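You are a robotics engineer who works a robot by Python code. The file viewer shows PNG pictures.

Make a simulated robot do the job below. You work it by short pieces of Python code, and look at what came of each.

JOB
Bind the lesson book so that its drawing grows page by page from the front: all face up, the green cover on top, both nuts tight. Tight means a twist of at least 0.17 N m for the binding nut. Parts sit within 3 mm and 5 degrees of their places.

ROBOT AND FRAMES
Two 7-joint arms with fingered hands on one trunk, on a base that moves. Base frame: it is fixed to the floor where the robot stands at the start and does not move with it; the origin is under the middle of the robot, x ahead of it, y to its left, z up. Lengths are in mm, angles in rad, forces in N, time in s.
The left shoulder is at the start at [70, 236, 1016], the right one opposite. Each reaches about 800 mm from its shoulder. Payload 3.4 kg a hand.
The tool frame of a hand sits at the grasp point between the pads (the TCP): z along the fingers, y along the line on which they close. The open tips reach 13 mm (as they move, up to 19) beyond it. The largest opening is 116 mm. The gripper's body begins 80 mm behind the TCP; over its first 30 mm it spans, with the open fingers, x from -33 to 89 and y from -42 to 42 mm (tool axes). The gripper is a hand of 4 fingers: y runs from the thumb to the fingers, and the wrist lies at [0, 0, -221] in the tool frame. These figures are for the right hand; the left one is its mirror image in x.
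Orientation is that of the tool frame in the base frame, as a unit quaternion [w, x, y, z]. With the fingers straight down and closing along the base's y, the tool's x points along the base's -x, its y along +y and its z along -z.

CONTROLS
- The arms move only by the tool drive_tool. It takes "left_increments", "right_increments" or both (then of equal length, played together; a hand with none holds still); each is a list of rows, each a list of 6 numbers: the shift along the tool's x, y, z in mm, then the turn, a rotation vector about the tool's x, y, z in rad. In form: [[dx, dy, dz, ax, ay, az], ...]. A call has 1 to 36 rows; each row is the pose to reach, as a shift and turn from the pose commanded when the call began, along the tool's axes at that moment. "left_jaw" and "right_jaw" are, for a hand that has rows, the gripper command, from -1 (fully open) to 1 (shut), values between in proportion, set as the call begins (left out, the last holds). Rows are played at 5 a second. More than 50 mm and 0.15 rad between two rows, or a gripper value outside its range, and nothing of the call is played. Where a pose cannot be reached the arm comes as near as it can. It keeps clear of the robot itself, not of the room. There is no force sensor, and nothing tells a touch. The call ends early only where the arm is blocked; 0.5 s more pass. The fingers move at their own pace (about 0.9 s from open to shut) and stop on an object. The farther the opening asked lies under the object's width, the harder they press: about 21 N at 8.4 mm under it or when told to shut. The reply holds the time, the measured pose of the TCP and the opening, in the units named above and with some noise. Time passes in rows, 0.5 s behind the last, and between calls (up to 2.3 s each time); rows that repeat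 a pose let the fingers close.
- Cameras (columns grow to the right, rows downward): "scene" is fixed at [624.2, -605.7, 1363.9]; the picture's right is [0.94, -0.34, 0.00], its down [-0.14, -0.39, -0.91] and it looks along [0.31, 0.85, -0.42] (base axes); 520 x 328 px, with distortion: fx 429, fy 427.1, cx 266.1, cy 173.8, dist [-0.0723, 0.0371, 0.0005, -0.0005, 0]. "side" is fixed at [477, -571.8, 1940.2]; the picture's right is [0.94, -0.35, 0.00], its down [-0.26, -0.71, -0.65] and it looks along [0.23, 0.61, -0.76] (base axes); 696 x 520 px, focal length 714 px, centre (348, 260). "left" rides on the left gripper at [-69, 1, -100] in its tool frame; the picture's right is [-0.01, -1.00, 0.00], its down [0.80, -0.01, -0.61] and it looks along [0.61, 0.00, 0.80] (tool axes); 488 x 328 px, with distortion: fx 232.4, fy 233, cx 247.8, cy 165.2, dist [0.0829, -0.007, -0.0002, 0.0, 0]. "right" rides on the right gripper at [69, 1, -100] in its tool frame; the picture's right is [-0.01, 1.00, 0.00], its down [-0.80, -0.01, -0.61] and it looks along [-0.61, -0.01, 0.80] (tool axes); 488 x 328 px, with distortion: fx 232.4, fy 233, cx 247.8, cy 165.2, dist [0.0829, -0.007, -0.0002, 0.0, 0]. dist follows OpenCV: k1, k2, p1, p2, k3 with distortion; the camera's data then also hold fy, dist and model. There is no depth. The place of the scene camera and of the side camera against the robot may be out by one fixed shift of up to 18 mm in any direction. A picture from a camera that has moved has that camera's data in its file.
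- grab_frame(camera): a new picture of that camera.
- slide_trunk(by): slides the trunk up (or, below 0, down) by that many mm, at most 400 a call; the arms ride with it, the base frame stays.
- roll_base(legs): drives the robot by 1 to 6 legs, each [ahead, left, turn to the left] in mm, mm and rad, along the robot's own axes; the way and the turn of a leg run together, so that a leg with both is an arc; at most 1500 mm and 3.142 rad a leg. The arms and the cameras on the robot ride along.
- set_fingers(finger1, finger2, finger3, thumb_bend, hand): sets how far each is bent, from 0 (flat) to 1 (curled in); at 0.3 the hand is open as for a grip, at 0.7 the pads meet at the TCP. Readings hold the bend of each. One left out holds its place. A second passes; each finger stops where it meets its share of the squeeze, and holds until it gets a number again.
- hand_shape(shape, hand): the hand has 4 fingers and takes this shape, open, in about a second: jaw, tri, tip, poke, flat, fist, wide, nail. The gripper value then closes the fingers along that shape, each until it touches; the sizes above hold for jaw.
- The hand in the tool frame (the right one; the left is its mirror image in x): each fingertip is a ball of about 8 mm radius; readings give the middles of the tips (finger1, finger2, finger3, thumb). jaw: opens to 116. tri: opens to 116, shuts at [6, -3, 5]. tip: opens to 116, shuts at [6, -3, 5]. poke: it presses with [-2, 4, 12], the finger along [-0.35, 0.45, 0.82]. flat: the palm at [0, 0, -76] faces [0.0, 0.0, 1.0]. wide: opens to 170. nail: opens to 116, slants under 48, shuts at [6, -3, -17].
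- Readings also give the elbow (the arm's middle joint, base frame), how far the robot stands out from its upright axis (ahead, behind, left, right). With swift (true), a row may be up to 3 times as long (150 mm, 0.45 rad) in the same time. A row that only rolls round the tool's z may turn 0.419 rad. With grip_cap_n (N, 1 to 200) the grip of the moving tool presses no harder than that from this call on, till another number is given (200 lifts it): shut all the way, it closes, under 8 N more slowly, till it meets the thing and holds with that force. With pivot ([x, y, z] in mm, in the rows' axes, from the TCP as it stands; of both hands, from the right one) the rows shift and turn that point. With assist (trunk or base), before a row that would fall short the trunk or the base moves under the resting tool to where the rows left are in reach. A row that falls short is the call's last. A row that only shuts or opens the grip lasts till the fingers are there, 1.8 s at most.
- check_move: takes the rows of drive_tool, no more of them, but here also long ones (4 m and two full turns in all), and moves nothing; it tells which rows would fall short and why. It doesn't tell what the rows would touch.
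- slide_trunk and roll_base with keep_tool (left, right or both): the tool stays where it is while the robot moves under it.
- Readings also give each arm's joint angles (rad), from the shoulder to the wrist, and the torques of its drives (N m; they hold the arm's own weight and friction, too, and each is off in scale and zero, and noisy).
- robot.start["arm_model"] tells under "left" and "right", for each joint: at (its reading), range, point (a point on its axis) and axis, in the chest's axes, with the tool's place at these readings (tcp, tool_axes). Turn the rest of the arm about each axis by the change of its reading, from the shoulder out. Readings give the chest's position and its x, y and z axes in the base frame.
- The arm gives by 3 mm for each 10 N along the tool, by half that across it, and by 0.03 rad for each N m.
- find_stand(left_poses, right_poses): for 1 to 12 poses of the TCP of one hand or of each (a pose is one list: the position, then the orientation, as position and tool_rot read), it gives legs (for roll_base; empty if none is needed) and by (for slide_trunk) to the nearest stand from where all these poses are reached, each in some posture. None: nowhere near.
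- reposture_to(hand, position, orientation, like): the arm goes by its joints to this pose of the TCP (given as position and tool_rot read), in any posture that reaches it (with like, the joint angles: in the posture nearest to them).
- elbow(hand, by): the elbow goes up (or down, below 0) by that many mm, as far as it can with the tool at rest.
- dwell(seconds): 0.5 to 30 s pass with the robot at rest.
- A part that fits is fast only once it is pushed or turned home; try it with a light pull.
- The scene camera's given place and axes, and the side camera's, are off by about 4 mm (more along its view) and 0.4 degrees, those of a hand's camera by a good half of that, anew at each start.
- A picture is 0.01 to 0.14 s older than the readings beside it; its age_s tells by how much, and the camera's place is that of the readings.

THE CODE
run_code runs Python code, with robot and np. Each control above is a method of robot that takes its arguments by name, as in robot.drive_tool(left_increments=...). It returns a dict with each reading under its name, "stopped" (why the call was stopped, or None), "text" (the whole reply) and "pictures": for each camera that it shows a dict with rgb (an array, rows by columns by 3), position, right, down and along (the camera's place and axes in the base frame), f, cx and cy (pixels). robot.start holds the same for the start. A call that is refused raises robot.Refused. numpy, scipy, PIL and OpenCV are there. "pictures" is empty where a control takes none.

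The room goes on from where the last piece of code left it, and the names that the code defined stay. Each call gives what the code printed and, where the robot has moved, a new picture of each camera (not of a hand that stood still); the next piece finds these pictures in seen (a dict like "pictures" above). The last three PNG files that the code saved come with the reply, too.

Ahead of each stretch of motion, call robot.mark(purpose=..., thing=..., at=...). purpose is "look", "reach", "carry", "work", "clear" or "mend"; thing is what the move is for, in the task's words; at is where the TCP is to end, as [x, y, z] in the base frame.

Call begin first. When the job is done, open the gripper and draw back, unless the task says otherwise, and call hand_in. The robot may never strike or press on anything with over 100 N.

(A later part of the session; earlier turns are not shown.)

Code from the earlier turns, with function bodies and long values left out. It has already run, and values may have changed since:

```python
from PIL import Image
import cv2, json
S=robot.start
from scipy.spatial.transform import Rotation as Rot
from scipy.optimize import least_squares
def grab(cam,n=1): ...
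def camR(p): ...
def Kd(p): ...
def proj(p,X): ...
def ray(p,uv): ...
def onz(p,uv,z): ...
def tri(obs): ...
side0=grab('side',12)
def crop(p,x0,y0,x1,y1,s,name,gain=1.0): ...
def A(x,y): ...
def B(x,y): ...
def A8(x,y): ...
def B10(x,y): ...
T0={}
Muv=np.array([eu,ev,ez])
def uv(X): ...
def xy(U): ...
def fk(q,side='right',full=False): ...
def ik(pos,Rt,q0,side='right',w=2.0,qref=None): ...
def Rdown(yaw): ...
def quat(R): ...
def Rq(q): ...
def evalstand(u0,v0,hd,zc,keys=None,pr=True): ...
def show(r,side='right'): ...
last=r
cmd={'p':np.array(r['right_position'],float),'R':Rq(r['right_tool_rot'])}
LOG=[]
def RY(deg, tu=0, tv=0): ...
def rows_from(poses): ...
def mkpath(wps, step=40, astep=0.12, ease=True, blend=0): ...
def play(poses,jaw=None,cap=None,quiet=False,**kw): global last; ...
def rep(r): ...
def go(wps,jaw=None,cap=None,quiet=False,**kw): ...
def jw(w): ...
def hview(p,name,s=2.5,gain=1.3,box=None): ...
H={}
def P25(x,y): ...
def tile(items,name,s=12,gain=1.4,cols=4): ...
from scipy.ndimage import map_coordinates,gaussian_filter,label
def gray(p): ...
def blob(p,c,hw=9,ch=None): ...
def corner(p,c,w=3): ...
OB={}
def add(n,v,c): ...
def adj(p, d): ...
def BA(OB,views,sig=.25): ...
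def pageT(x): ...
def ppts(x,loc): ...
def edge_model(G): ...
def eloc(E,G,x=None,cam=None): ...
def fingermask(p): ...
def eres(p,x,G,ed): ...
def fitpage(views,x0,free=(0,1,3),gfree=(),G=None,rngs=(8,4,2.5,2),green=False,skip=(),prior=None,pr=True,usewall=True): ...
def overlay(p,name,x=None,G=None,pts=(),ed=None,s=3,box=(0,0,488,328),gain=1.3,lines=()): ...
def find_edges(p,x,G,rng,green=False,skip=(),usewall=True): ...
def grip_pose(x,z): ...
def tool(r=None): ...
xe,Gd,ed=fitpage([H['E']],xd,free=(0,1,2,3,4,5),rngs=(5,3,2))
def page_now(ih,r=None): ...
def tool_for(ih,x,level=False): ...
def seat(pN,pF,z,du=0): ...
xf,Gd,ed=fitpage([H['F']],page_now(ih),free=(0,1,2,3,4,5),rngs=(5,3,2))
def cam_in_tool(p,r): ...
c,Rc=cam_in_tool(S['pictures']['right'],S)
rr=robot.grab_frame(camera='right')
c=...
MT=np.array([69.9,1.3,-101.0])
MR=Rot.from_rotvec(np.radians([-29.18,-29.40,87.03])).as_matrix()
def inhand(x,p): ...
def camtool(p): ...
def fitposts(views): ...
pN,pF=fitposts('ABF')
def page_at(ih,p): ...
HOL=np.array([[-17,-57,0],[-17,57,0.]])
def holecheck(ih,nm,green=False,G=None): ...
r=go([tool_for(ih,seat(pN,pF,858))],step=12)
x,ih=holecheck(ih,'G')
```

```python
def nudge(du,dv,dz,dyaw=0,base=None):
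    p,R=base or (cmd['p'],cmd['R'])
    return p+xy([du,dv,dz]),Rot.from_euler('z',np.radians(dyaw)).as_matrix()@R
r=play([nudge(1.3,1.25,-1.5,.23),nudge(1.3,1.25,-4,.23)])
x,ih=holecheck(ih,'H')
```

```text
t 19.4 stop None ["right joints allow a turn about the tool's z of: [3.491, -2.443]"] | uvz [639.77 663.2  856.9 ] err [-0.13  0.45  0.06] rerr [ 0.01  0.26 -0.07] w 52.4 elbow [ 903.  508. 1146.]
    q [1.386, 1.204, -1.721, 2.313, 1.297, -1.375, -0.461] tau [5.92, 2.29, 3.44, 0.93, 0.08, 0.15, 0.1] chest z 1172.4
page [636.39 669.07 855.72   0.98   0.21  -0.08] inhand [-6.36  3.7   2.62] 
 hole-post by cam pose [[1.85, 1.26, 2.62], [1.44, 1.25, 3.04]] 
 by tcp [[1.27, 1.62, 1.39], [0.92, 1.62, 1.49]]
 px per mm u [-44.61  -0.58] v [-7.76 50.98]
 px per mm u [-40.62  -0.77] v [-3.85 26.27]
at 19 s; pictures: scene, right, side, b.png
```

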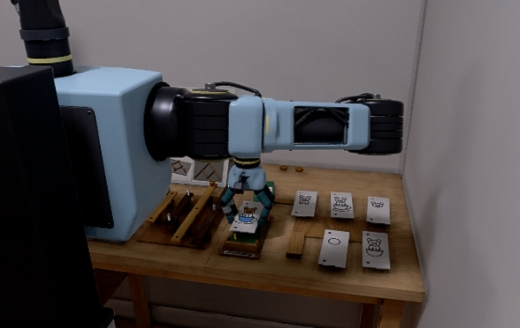

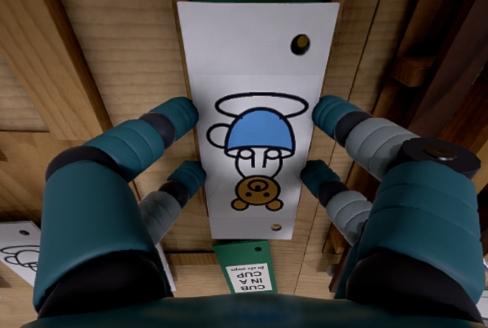

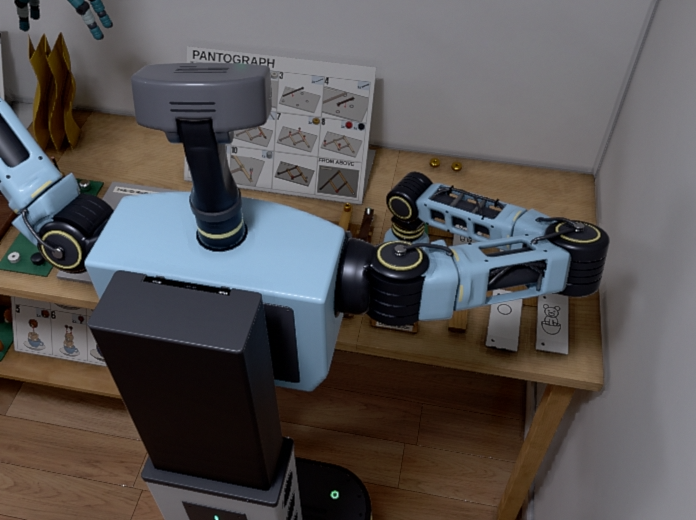

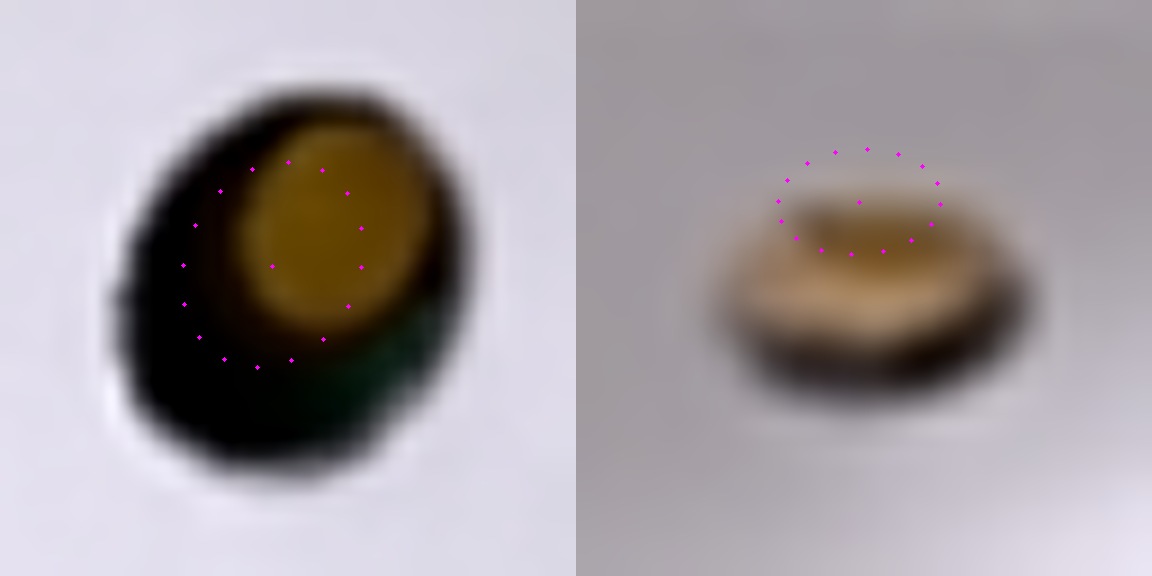

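```python
r=play([nudge(-1.0,-.9,-.5,-.25),nudge(-1.0,-.9,-2.5,-.25),nudge(-1.0,-.9,-5,-.25)])
x,ih=holecheck(ih,'I')
```

```text
t 20.3 stop None ["right joints allow a turn about the tool's z of: [3.491, -2.443]"] | uvz [640.48 661.88 852.  ] err [1.58 0.02 0.16] rerr [0.05 0.1  0.18] w 52.4 elbow [ 899.  513. 1144.]
    q [1.372, 1.197, -1.728, 2.306, 1.281, -1.367, -0.456] tau [6.13, 1.71, 3.86, 1.37, 0.2, 0.33, 0.26] chest z 1172.3
page [635.28 669.24 849.42   1.01   0.15  -0.07] inhand [-6.45  3.62  2.72] 
 hole-post by cam pose [[0.78, 1.42, -3.62], [0.3, 1.41, -3.32]] 
 by tcp [[2.07, 0.4, -3.71], [1.72, 0.39, -3.51]]
 px per mm u [-46.94  -0.61] v [-8.49 53.07]
 px per mm u [-41.92  -0.83] v [-4.06 26.39]
at 20 s; pictures: scene, right, side, b.png
```

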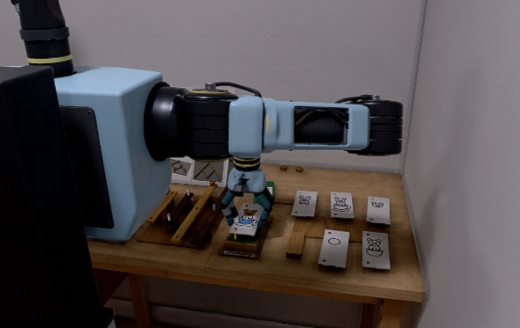

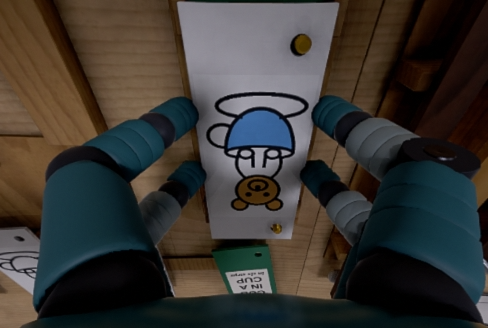

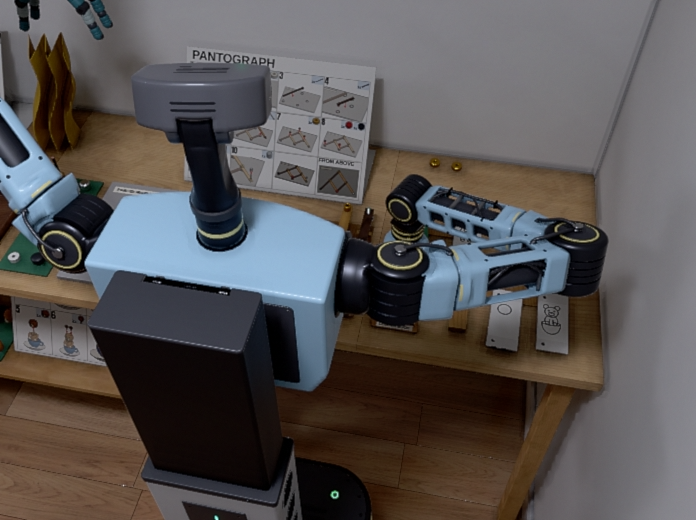

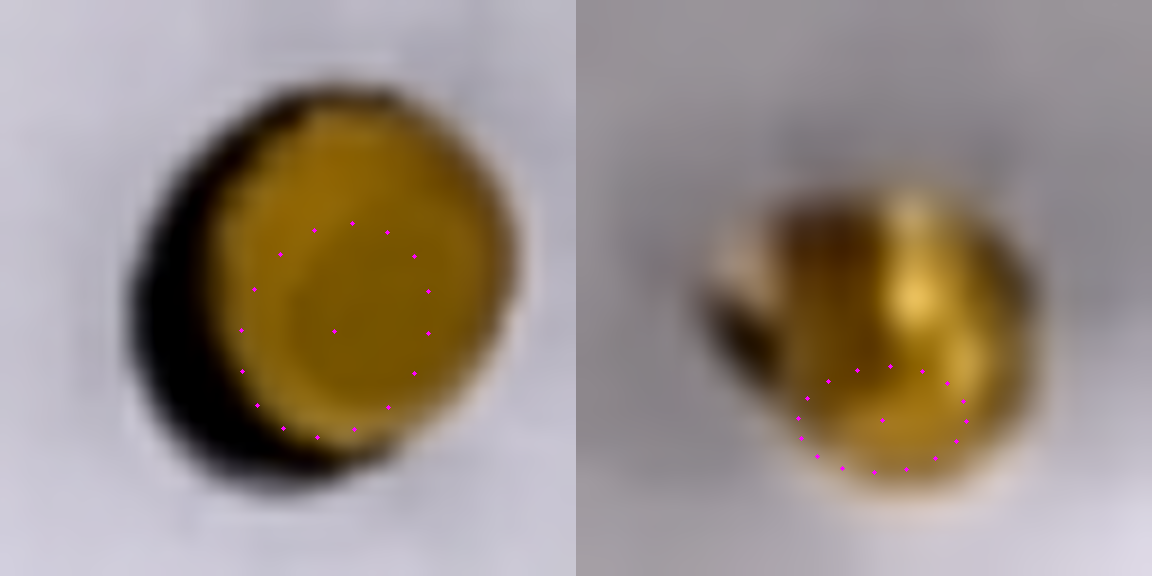

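```python
xs=seat(pN,pF,826)
for v in 'AB':
    fitpage([H[v]],xs,free=(0,1,2),green=True,skip=('hN','hF','N','F'),rngs=(4,2.5,2),prior=(xs,np.array([2,.1,9,1,1,1])))
xb,Gb,ed=fitpage([H['A'],H['B']],xs,free=(0,2),gfree=('W',),green=True,skip=('hN','hF','N','F'),rngs=(4,2.5,2))
ring=[xy([q[0]+3*np.cos(t),q[1]+3*np.sin(t),826]) for q in (pN,pF) for t in np.linspace(0,6.28,12,endpoint=False)]
overlay(H['B'],'a.png',xs,pts=ring,box=(190,10,340,230),s=6,gain=2)
```

```text
page [632.05 667.75 837.94   0.78   0.     0.  ] {} med res 0.14
    {np.str_('L'): (47, -0.02), np.str_('R'): (47, 0.02)}
page [635.45 667.75 835.65   0.78   0.     0.  ] {} med res 0.10
    {np.str_('L'): (46, 0.0), np.str_('R'): (47, 0.02)}
page [634.87 667.75 825.36   0.78   0.     0.  ] {'W': np.float64(61.77)} med res 0.11
    {np.str_('L'): (48, 0.08), np.str_('R'): (48, 0.25)}
    {np.str_('L'): (47, -0.07), np.str_('R'): (48, -0.09)}
at 20 s; pictures: a.png
```

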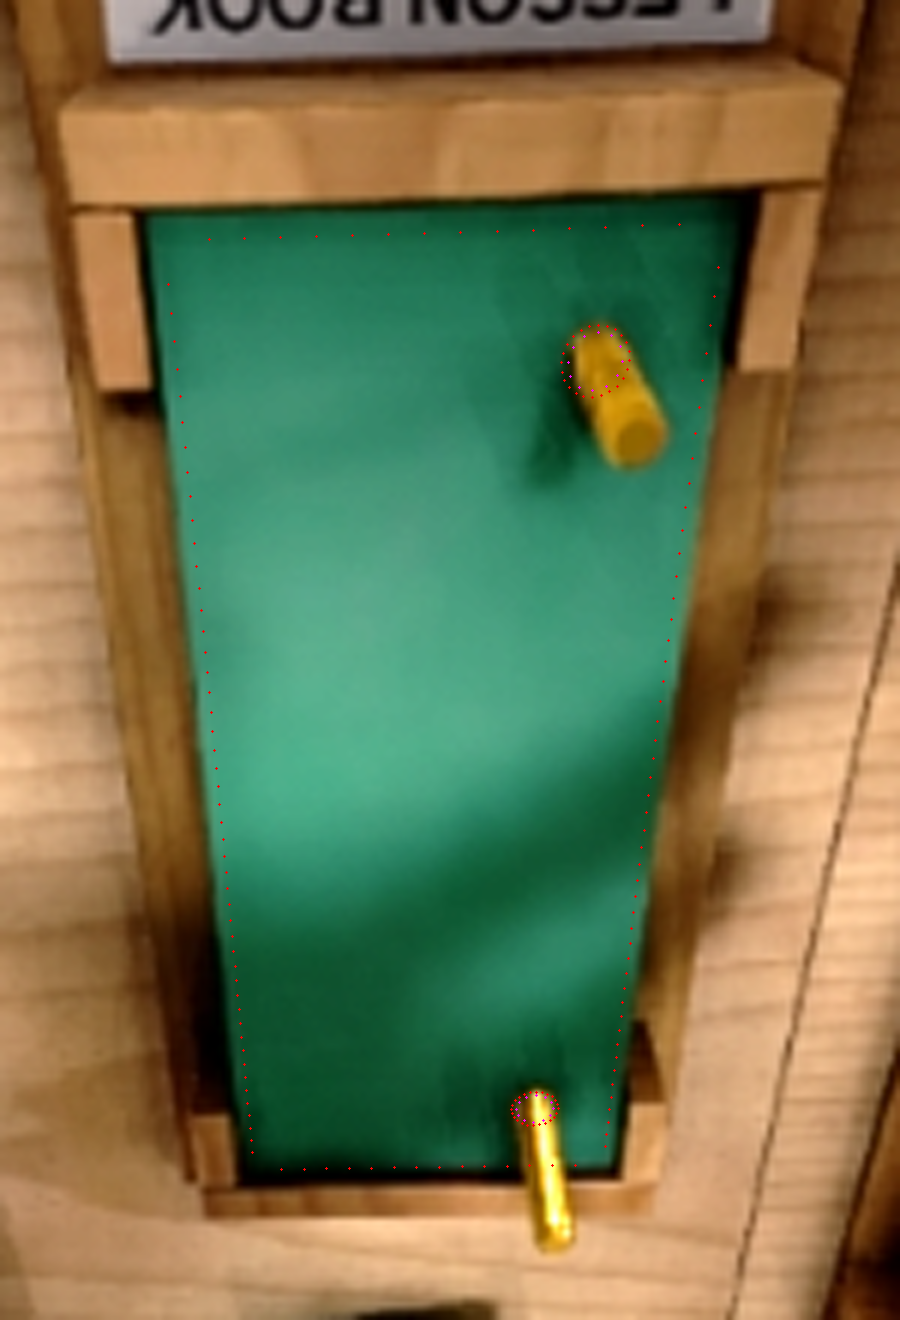

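```python
print(uv(cmd['p']))
r=play([nudge(-.4,-.3,-5,-.1),nudge(-.4,-.3,-11.5,-.1),nudge(-.4,-.3,-16,-.1)])
p=grab('right',6);x,_,_=fitpage([p],page_at(ih,p),free=(0,1,2,3,4,5),rngs=(4,2.5,2));print(inhand(x,p)[0])
robot.mark(purpose='clear',thing='the coloured page',at=[float(a) for a in nudge(0,0,-2)[0]])
r=play([nudge(0,0,-1),nudge(0,0,-2)],jaw=jw(78))
H['J']=grab('right',8)
xj,_,ed=fitpage([H['J']],seat(pN,pF,827.3),free=(0,1,2,3,4,5),rngs=(5,3,2),skip=('hN','hF'))
overlay(H['J'],'a.png',xj,s=2.5)
```

```text
[638.9  661.85 851.84]
t 21.5 stop None ["right joints allow a turn about the tool's z of: [3.491, -2.618]"] | uvz [638.74 661.26 837.2 ] err [ 0.24 -0.29  1.36] rerr [-0.05  0.16 -0.13] w 52.4 elbow [ 897.  516. 1139.]
    q [1.337, 1.18, -1.747, 2.286, 1.239, -1.337, -0.438] tau [6.11, 2.86, 3.82, 1.48, 0.16, 0.36, 0.25] chest z 1172.4
page [634.76 667.14 833.61   0.59  -0.05  -0.12] {} med res 0.08
    {np.str_('F'): (13, -0.02), np.str_('L'): (41, -0.0), np.str_('R'): (37, 0.02), np.str_('hF'): (19, 0.09), np.str_('hN'): (16, 0.15)}
[-6.32  3.61  2.66]
t 22.5 stop None ["right joints allow a turn about the tool's z of: [3.491, -2.618]"] | uvz [638.93 661.15 834.1 ] err [ 0.43 -0.41  0.26] rerr [-0.05  0.16 -0.23] w 77.0 elbow [ 896.  517. 1138.]
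    q [1.333, 1.176, -1.749, 2.281, 1.234, -1.332, -0.438] tau [6.06, 2.04, 4.25, 2.04, 0.27, 0.24, 0.16] chest z 1172.4
page [636.24 667.15 827.97   1.01   0.04  -0.1 ] {} med res 0.06
    {np.str_('F'): (13, -0.01), np.str_('L'): (48, 0.01), np.str_('R'): (48, -0.0)}
at 23 s; pictures: scene, right, side, a.png
```

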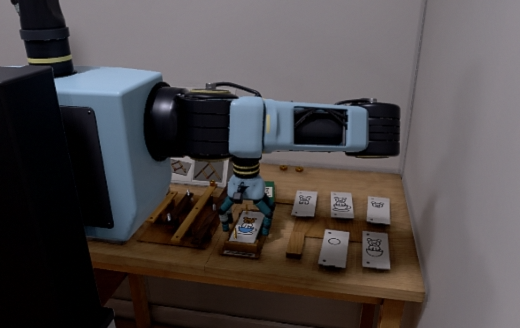

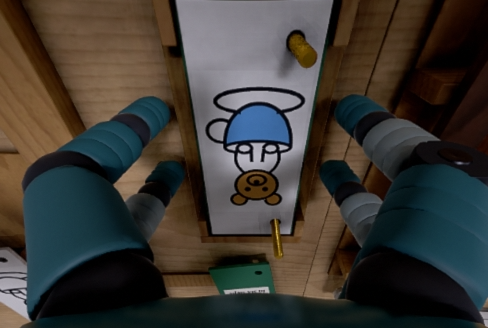

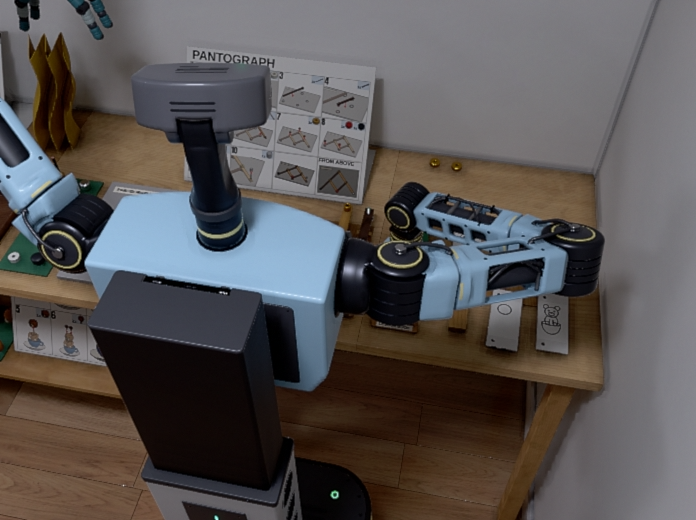

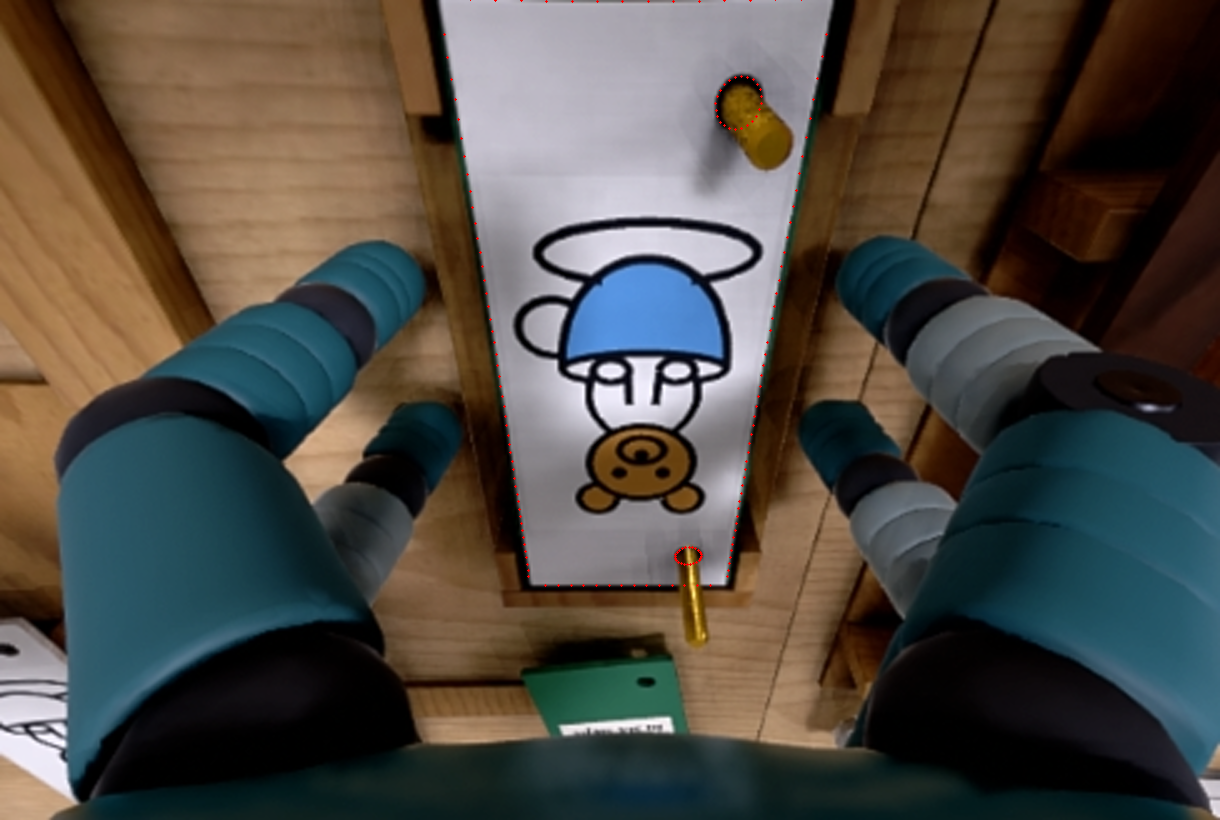

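```python
est={}
for k in ['p6','p5','p4','p3','p2','p1','cov']:
    x0=seat(uv(T0[k+'_h2']),uv(T0[k+'_h1']),820.5)
    _fm=fingermask;fingermask=lambda p:np.zeros(p['rgb'].shape[:2],bool)
    x,_,_=fitpage([side0],x0,rngs=(4,2.5,2),green=(k=='cov'),skip=('hN','hF'),pr=False);fingermask=_fm
    est[k]=x;print(k,x)
off=np.array([750.5,645.2,817.2,-4.52,0,0])-est['p6'];print(off)
ims=[]
for k in ['p1','p2','p3','p4','p5','p6','cov']:
    gx,gy=np.meshgrid(np.arange(-36,36,.4),np.arange(76,-76,-.4));q=proj(side0,ppts(est[k],np.c_[gx.ravel(),gy.ravel(),0*gx.ravel()])).astype(np.float32)
    ims.append(cv2.remap(side0['rgb'],q[:,0].reshape(gx.shape),q[:,1].reshape(gx.shape),cv2.INTER_CUBIC))
Image.fromarray(np.hstack(ims)).save('a.png')
for k in est: est[k]=est[k]+off;print(k,est[k])
print('p3 by hand views');fitpage([H['C']],est['p3'],rngs=(5,3,2))
print('cover by hand views');fitpage([H['A'],H['B'],H['0']],est['cov'],free=(0,1,2,3),gfree=('W','L'),green=True,rngs=(5,3,2),usewall=False);
```

```text
p6 [743.77 645.48 820.5   -4.54   0.     0.  ]
p5 [843.91 839.88 820.5    4.08   0.     0.  ]
Traceback (most recent call last):
  File "code28", line 6, in <module>
    x,_,_=fitpage([side0],x0,rngs=(4,2.5,2),green=(k=='cov'),skip=('hN','hF'),pr=False);fingermask=_fm
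          ~~~~~~~^^^^^^^^^^^^^^^^^^^^^^^^^^^^^^^^^^^^^^^^^^^^^^^^^^^^^^^^^^^^^^^^^^^^^^
  File "code15", line 70, in fitpage
    s=least_squares(f,np.r_[x[free],[G[k] for k in gfree]],loss='cauchy',f_scale=max(.25,rng/6));x,G=un(s.x)
  File "code15", line 69, in f
    return np.concatenate(r)
           ~~~~~~~~~~~~~~^^^
ValueError: need at least one array to concatenate
at 23 s; pictures: none, as the robot has not moved
```

```python
fingermask=_fm
def shifted(p,y0=150):
    q=dict(p);q['rgb']=p['rgb'][y0:];q['rgbf']=p['rgbf'][y0:];q['cy']=p['cy']-y0;return q
sd=shifted(side0)
for k in ['p6','p5','p4','p3','p2','p1','cov']:
    x0=seat(uv(T0[k+'_h2']),uv(T0[k+'_h1']),820.5)
    fingermask=lambda p:np.zeros(p['rgb'].shape[:2],bool)
    try: x,_,_=fitpage([sd],x0,rngs=(4,2.5,2),green=(k=='cov'),skip=('hN','hF'),pr=False)
    finally: fingermask=_fm
    est[k]=x;print(k,x)
off=np.array([750.5,645.2,817.2,-4.52,0,0])-est['p6'];print(off)
ims=[]
for k in ['p1','p2','p3','p4','p5','p6','cov']:
    gx,gy=np.meshgrid(np.arange(-36,36,.4),np.arange(76,-76,-.4));q=proj(side0,ppts(est[k],np.c_[gx.ravel(),gy.ravel(),0*gx.ravel()])).astype(np.float32)
    ims.append(cv2.remap(side0['rgb'],q[:,0].reshape(gx.shape),q[:,1].reshape(gx.shape),cv2.INTER_CUBIC))
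Image.fromarray(np.hstack(ims)).save('a.png')
for k in est: est[k]=est[k]+off;print(k,est[k])
print('p3 by hand views');fitpage([H['C']],est['p3'],rngs=(5,3,2))
print('cover by hand views');fitpage([H['A'],H['B'],H['0']],est['cov'],free=(0,1,2,3),gfree=('W','L'),green=True,rngs=(5,3,2),usewall=False);
```

```text
p6 [743.85 645.66 820.5   -4.53   0.     0.  ]
p5 [843.91 839.88 820.5    4.08   0.     0.  ]
p4 [928.76 645.5  820.5    0.19   0.     0.  ]
p3 [746.51 828.85 820.5    1.81   0.     0.  ]
p2 [940.38 830.63 820.5   -2.14   0.     0.  ]
p1 [837.91 634.17 820.5   -1.8    0.     0.  ]
cov [625.7  867.86 820.5   10.64   0.     0.  ]
[ 6.65 -0.46 -3.3   0.01  0.    0.  ]
p6 [750.5  645.2  817.2   -4.52   0.     0.  ]
p5 [850.56 839.43 817.2    4.09   0.     0.  ]
p4 [935.41 645.04 817.2    0.2    0.     0.  ]
p3 [753.16 828.39 817.2    1.81   0.     0.  ]
p2 [947.03 830.18 817.2   -2.14   0.     0.  ]
p1 [844.56 633.72 817.2   -1.79   0.     0.  ]
cov [632.35 867.4  817.2   10.65   0.     0.  ]
p3 by hand views
page [753.65 830.18 817.2    1.83   0.     0.  ] {} med res 0.07
    {np.str_('L'): (43, -0.01), np.str_('N'): (14, 0.01), np.str_('R'): (40, 0.02), np.str_('hN'): (24, -0.23)}
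cover by hand views
page [631.31 867.59 818.35  10.59   0.     0.  ] {'W': np.float64(57.19), 'L': np.float64(138.64)} med res 0.15
    {np.str_('F'): (14, 0.52), np.str_('R'): (48, 0.04), np.str_('hF'): (24, -0.23), np.str_('hN'): (24, -0.14)}
    {np.str_('R'): (43, -0.02), np.str_('hF'): (18, -0.23), np.str_('hN'): (24, -0.2)}
    {np.str_('F'): (14, -0.1), np.str_('R'): (29, -0.03), np.str_('hF'): (24, -0.21), np.str_('hN'): (24, -0.28)}
at 23 s; pictures: a.png
```

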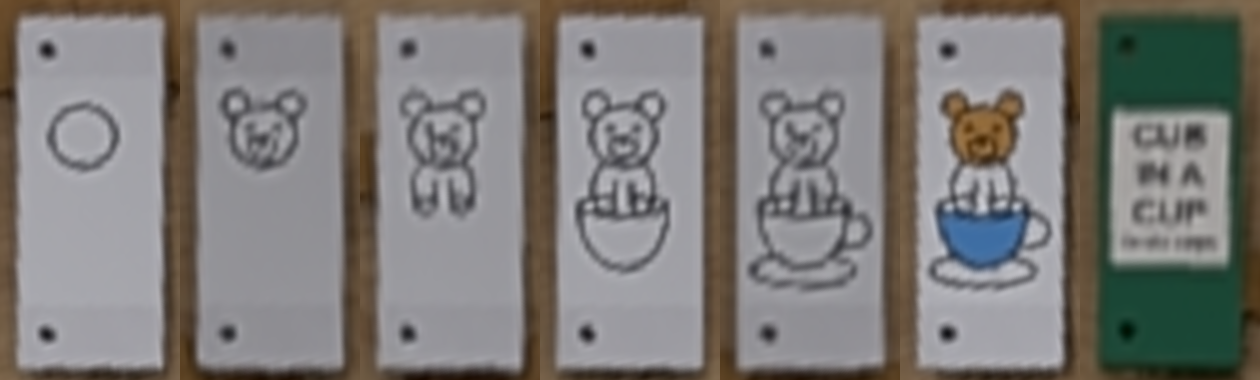

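```python
IH0=(np.array([-6.5,3.0,3.6]),np.array([[0,-1,0],[-1,0,0],[0,0,-1.]]))
def reach(k,name,green=False):
    g=tool_for(IH0,est[k]);p=uv(cmd['p'])
    robot.mark(purpose='reach',thing=name,at=[float(a) for a in xy(g[0])])
    poses=mkpath([((p[0],p[1],885),cmd['R']),((g[0][0],g[0][1],872),g[1]),(g[0]+[0,0,4],g[1])],step=36,blend=20)
    poses.append((xy(g[0]),g[1]))
    r=play(poses,jaw=jw(78))
    pic=grab('right',8);H[k+'_pre']=pic
    x,G,ed=fitpage([pic],est[k],free=(0,1,2,3),rngs=(8,5,3,2),green=green);print('in hand axes',inhand(x,pic)[0])
    overlay(pic,'a.png',x,s=2);return x,pic
def grip(x,pic,k,green=False):
    ih=inhand(x,pic);d=ih[0]-IH0[0]
    dy=np.degrees(np.arctan2(*(ih[1]@IH0[1].T)[[1,0],0]))
    p=cmd['p']+cmd['R']@d;R=cmd['R']@Rot.from_euler('z',np.radians(dy)).as_matrix();print('shift',d,dy)
    r=play([(p,R)]*3,jaw=1,cap=9)
    pic=grab('right',8);H[k+'_held']=pic
    x,G,ed=fitpage([pic],x,free=(0,1,2,3,4,5),rngs=(8,5,3,2),green=green);ih=inhand(x,pic);print('in hand',ih[0],r['right_fingertips'])
    overlay(pic,'a.png',x,s=2);return ih
x,pic=reach('p5','the page with cup and saucer')
```

```text
t 25.8 stop None ["right joints allow a turn about the tool's z of: [4.363, -1.396]"] | uvz [855.76 834.6  822.8 ] err [1.75 1.45 2.  ] rerr [-0.15  0.21 -0.08] w 77.0 elbow [ 880.  540. 1134.]
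    q [1.356, 1.077, -1.662, 1.255, 1.56, -1.274, -1.452] tau [9.94, 2.75, 4.55, -0.43, 0.22, 0.26, 0.18] chest z 1169.6
page [850.02 841.46 816.45   4.22   0.     0.  ] {} med res 0.09
    {np.str_('F'): (10, -0.02), np.str_('L'): (48, 0.04), np.str_('N'): (6, 0.21), np.str_('R'): (48, -0.01), np.str_('hF'): (24, -0.1), np.str_('hN'): (24, 0.01)}
in hand axes [-6.74  4.15  5.59]
at 26 s; pictures: scene, right, side, a.png
```

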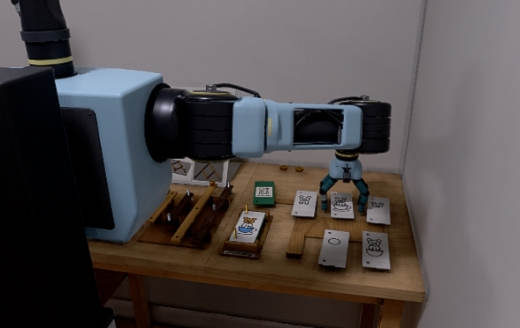

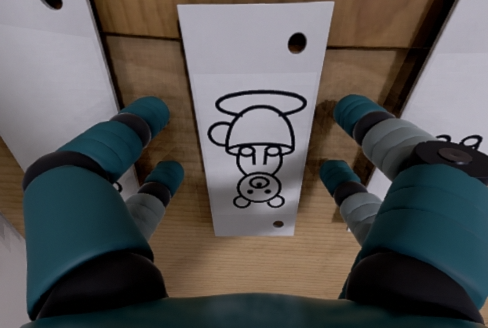

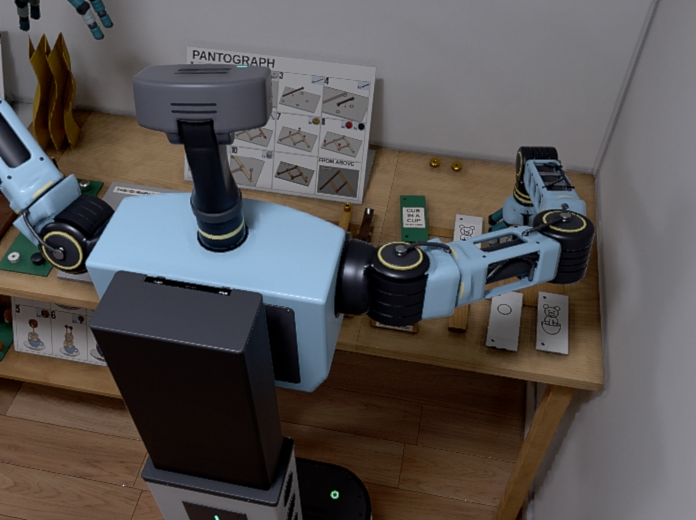

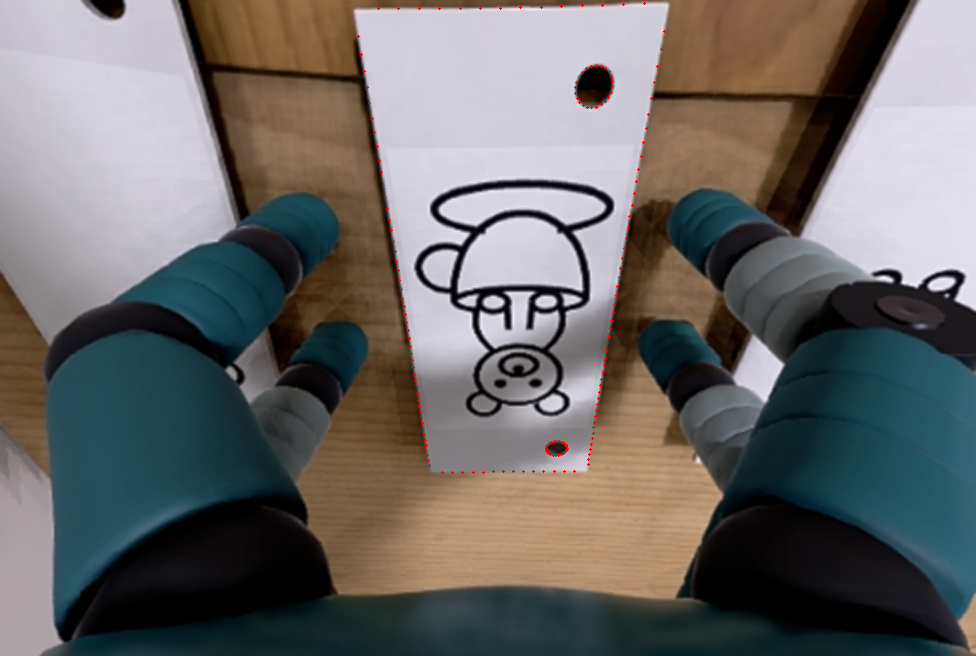

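```python
def grip(x,k,green=False,z=None):
    xx=x.copy();xx[2]=z or (x[2]+817)/2
    p,R=tool_for(IH0,xx);print('shift',p-uv(cmd['p']))
    r=play([(xy(p),R)]*3,jaw=1,cap=9)
    pic=grab('right',8);H[k+'_held']=pic
    x,G,ed=fitpage([pic],x,free=(0,1,2,3,4,5),rngs=(8,5,3,2),green=green);ih=inhand(x,pic);print('in hand',ih[0],r['right_fingertips'])
    overlay(pic,'a.png',x,s=2);return ih,x
def carry(ih,name,ztop,zh=857.5):
    g=tool_for(ih,seat(pN,pF,zh));p=uv(cmd['p'])
    robot.mark(purpose='carry',thing=name,at=[float(a) for a in xy(tool_for(ih,seat(pN,pF,ztop))[0])])
    poses=mkpath([((p[0],p[1],868),cmd['R']),(g[0]+[0,0,11],g[1])],step=36,blend=18)
    poses+=[(xy(g[0]+[0,0,d]),g[1]) for d in (6,2.5,0)]
    return play(poses)
ih,x=grip(x,'p5')
assert abs(x[4])<2 and abs(x[5])<2 and 1<ih[0][2]<5.5 and last['right_width']>50
r=carry(ih,'the page with cup and saucer onto the posts',830)
x,ih=holecheck(ih,'p5_hover')
```

```text
shift [-0.52  2.04 -0.48]
t 27.0 stop None ["right joints allow a turn about the tool's z of: [4.363, -1.396]"] | uvz [853.46 834.7  824.  ] err [-0.03 -0.5   3.68] rerr [-0.15  0.21 -0.21] w 54.9 elbow [ 880.  544. 1137.]
    q [1.354, 1.068, -1.66, 1.244, 1.562, -1.272, -1.454] tau [10.2, 3.08, 4.46, 0.3, 0.23, 0.34, 0.17] chest z 1169.6
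page [851.43 841.62 818.77   3.42   0.19  -0.22] {} med res 0.09
    {np.str_('F'): (10, -0.08), np.str_('L'): (39, 0.05), np.str_('R'): (37, 0.04), np.str_('hF'): (24, -0.01), np.str_('hN'): (24, -0.02)}
in hand [-4.76  3.47  4.74] [[19.5, 36.8, 3.9], [-19.2, 37.3, 4.6], [-18.9, -34.8, 4.7], [19.0, -35.1, 4.7]]
t 30.1 stop None ["right joints allow a turn about the tool's z of: [3.491, -2.443]"] | uvz [638.74 663.15 864.7 ] err [0.41 0.06 2.46] rerr [-0.05 -0.1   0.04] w 0.0 elbow [ 902.  514. 1147.]
    q [1.388, 1.199, -1.705, 2.313, 1.311, -1.393, -0.447] tau [6.46, 1.76, 4.19, 1.76, 0.16, 0.34, 0.23] chest z 1173.5
page [635.33 668.61 853.22   1.35  -5.54   0.45] inhand [-4.42  3.84  9.46] 
 hole-post by cam pose [[1.19, 0.97, 6.02], [0.0, 0.41, -4.97]] 
 by tcp [[0.68, -0.18, 8.09], [-0.54, -0.75, -2.99]]
 px per mm u [-43.71  -0.16] v [-6.8  50.97]
 px per mm u [-40.22  -0.68] v [-3.54 26.73]
at 30 s; pictures: scene, right, side, a.png, b.png
```

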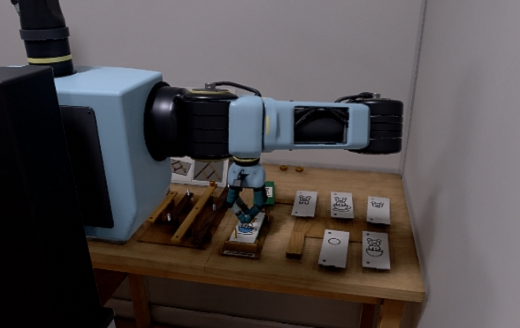

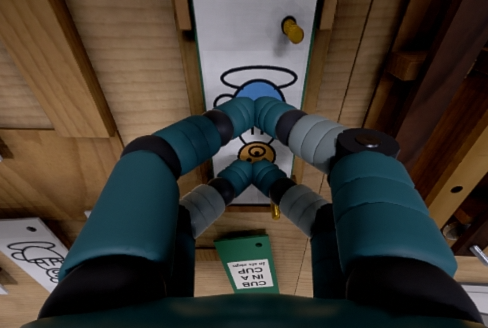

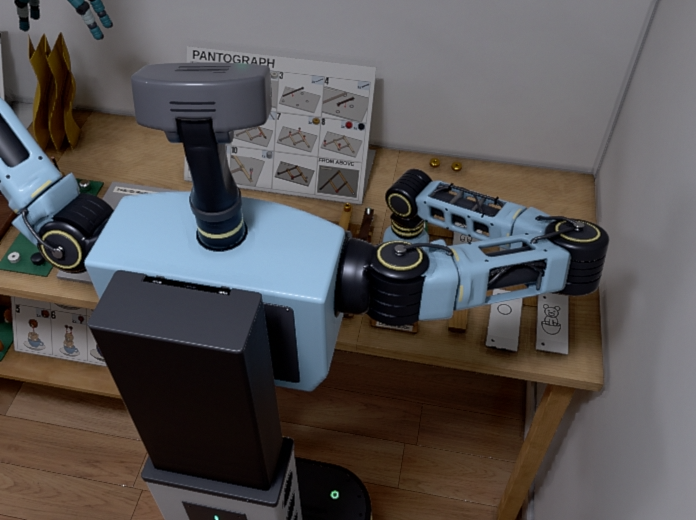

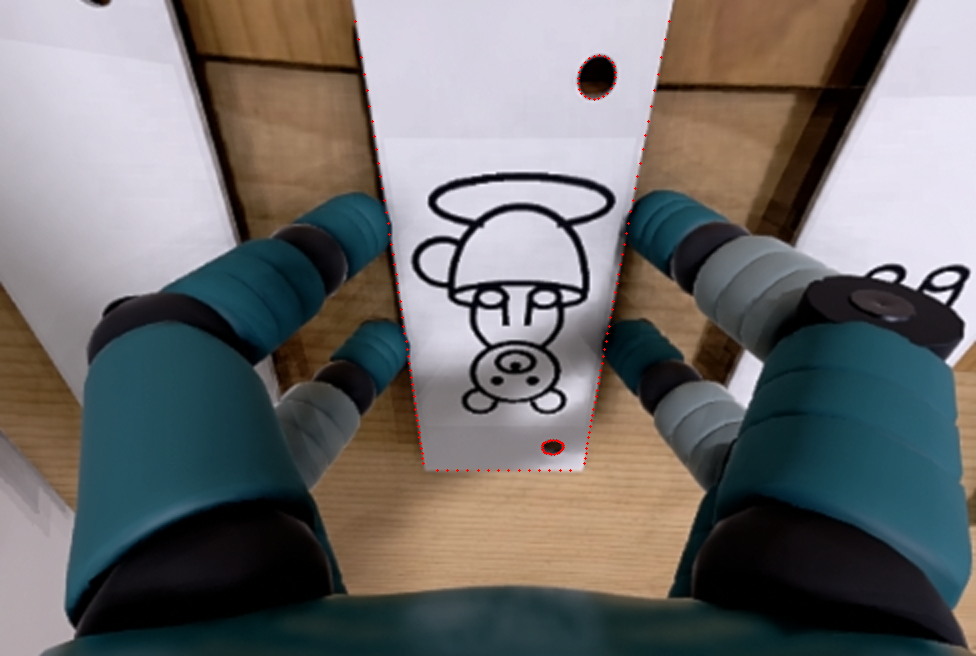

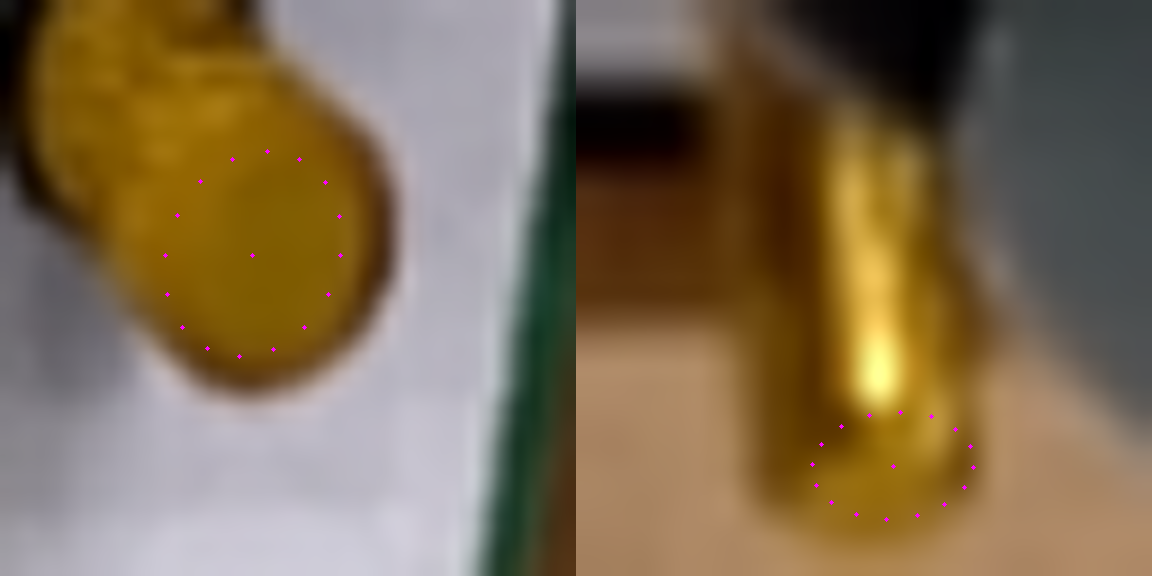

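```python
sc=grab('scene',10);crop(sc,225,172,405,280,7,'a.png',1.7)
pic=grab('right',8);H['K']=pic;hview(pic,'b.png',s=6,box=(0,190,140,328),gain=1.5)
# fingertip balls as the readings give them, drawn into the open-hand view D
def ballring(p,c_t,rad=8):
    t,R=camtool(p);c=t+R@np.array(c_t);d=c-p['position'];L=np.linalg.norm(d);d/=L
    a=np.cross(d,[0,0,1.]);a/=np.linalg.norm(a);b=np.cross(d,a)
    return [c+rad/np.sqrt(1-(rad/L)**2)*(a*np.cos(t)+b*np.sin(t)) for t in np.linspace(0,6.283,28,endpoint=False)]
tips=[[19,51,5],[-19,51,5],[-19,-51,5],[19,-51,5]]
overlay(H['C'],'c.png',pts=sum([ballring(H['C'],t) for t in tips],[]),box=(110,80,400,210),s=5,gain=2)
```

```text
at 30 s; pictures: a.png, b.png, c.png
```

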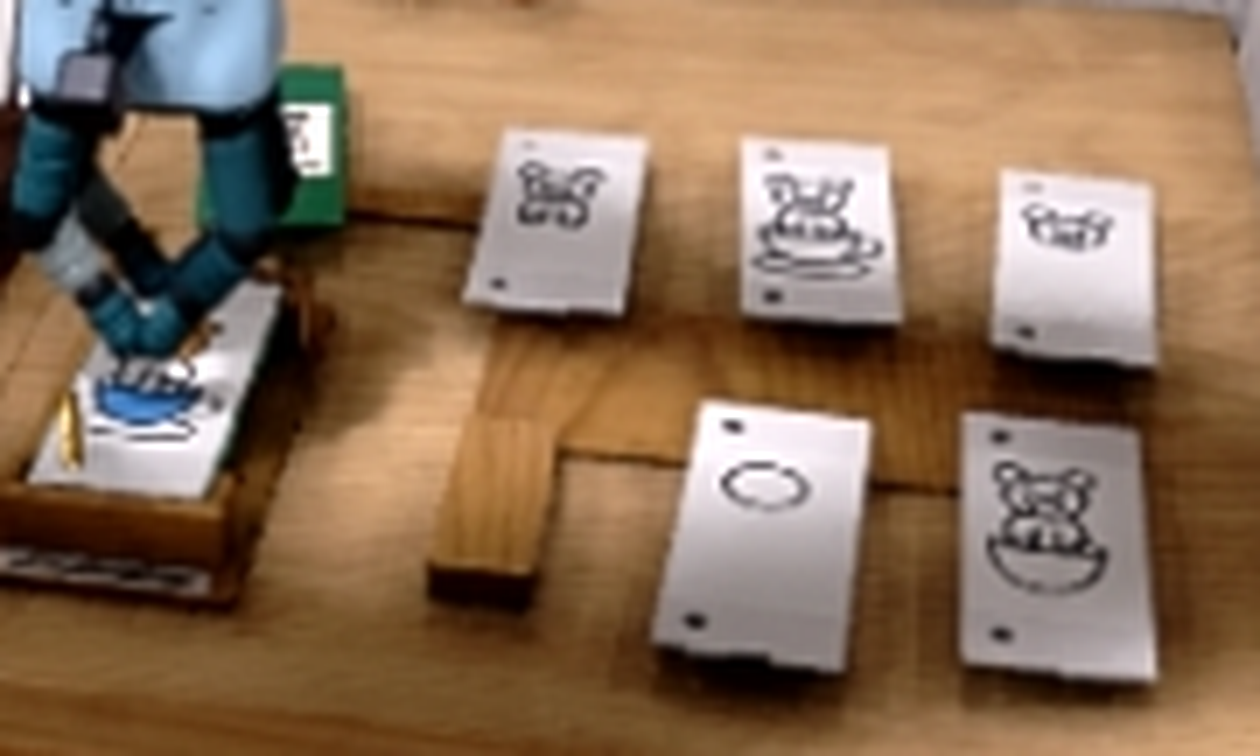

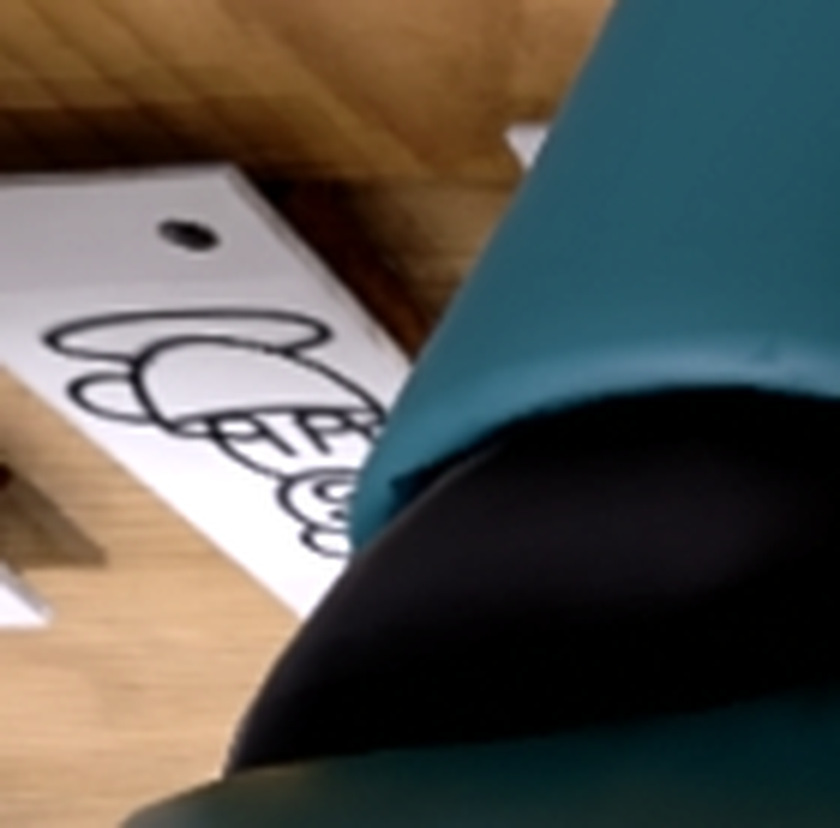

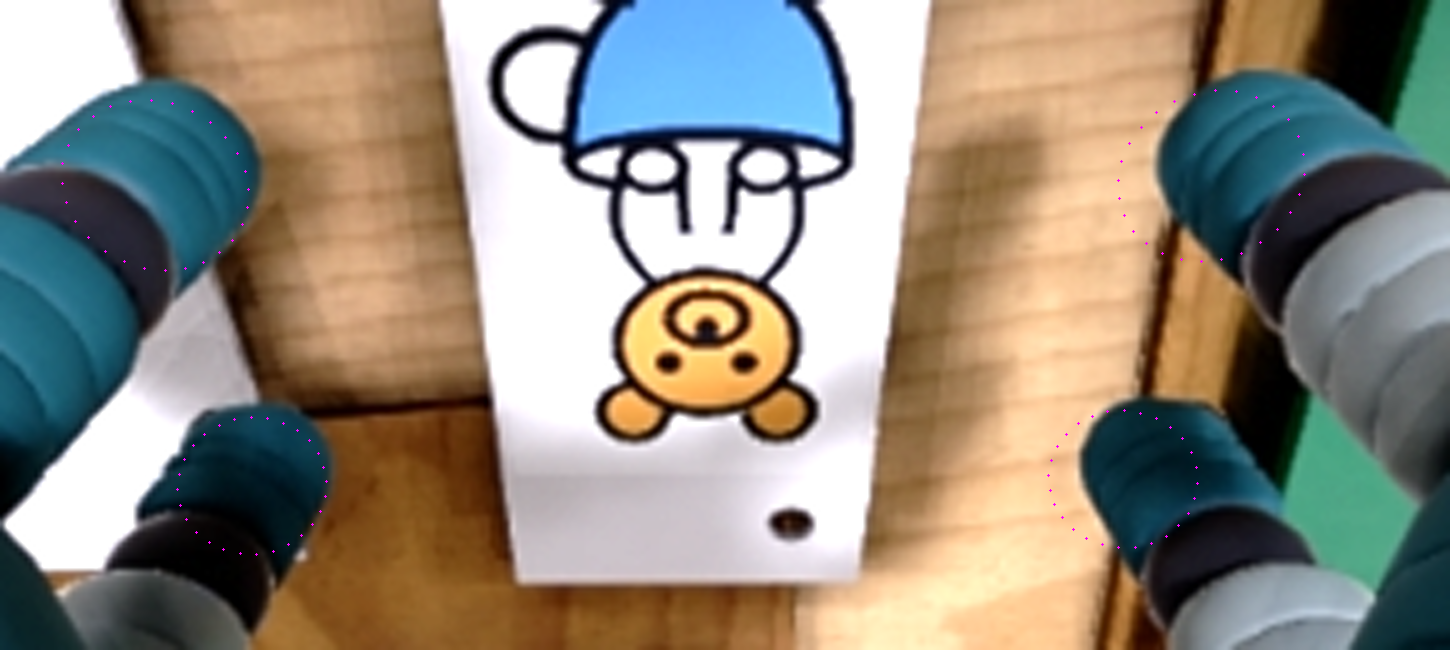

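```python
def tipfit(views,fixr=None,arc=(-75,55)):
    z=np.array([0,2.5,-3,8.])
    def rings(p,w,z,angs):
        t,R=camtool(p);out=[]
        for sx,sy in ((1,1),(-1,1),(-1,-1),(1,-1)):
            c=t+R@(np.array([19*sx,sy*(w/2+8),5])+z[:3]);d=c-p['position'];L=np.linalg.norm(d);d/=L
            a=-sy*R[:,1];a=a-d*(a@d);a/=np.linalg.norm(a);b=-R[:,0];b=b-d*(b@d)-a*(b@a);b/=np.linalg.norm(b)
            rad=z[3]/np.sqrt(1-(z[3]/L)**2)
            P=proj(p,[c+rad*(a*np.cos(q)+b*np.sin(q)) for q in angs]);C=proj(p,c)[0];out.append((P,C))
        return out
    angs=np.radians(np.linspace(*arc,16))
    for rng in (6,3,2):
        obs=[]
        for p,w in views:
            g=gaussian_filter(np.log((p['rgbf'][...,0]+6)/(p['rgbf'][...,2]+6))*30+p['rgbf'][...,0]*.5,.5);o=[]
            for P,C in rings(p,w,z,angs):
                for q in P:
                    n=(q-C)/np.linalg.norm(q-C);s=np.arange(-rng,rng+.01,.2);qq=q+s[:,None]*n
                    d=np.gradient(map_coordinates(g,[qq[:,1],qq[:,0]],order=1),.2);j=d.argmax();o.append(np.r_[qq[j],n,d[j]>3 and 0<j<len(s)-1])
            obs.append(np.array(o))
        def f(z):
            r=[]
            for (p,w),o in zip(views,obs):
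                P=np.vstack([a for a,_ in rings(p,w,z,angs)]);r.append(((P-o[:,:2])*o[:,2:4]).sum(1)*o[:,4])
            return np.r_[np.concatenate(r),(z[3]-(fixr or 8))*(50 if fixr else .01)]
        s=least_squares(f,z,loss='cauchy',f_scale=.5);z=s.x
    print('tip offset in camera-derived tool axes',z,'res',np.median(abs(s.fun)));return z
V=[(H['A'],115.9),(H['B'],115.9),(H['C'],85.7),(H['D'],73.6),(H['J'],77.2),(H['p5_pre'],77.2)]
zt=tipfit(V);tipfit(V,fixr=8);tipfit(V[2:],arc=(-30,30));tipfit(V,arc=(-30,30));tipfit(V[2:])
tips=np.array([[19,51,5],[-19,51,5],[-19,-51,5],[19,-51,5]])+zt[:3]
overlay(H['C'],'c.png',pts=sum([ballring(H['C'],t,zt[3]) for t in tips],[]),box=(110,80,400,210),s=5,gain=2)
```

```text
tip offset in camera-derived tool axes [ 2.57  2.56 -0.78  7.3 ] res 0.4219839651669107
tip offset in camera-derived tool axes [ 2.58  2.56 -0.79  7.3 ] res 0.4251323124856744
tip offset in camera-derived tool axes [1.23 2.54 1.22 6.43] res 0.4135871051892845
tip offset in camera-derived tool axes [1.82 2.54 0.19 6.77] res 0.3754530365020263
tip offset in camera-derived tool axes [ 2.65  2.56 -0.97  7.29] res 0.4034135959754291
at 30 s; pictures: c.png
```

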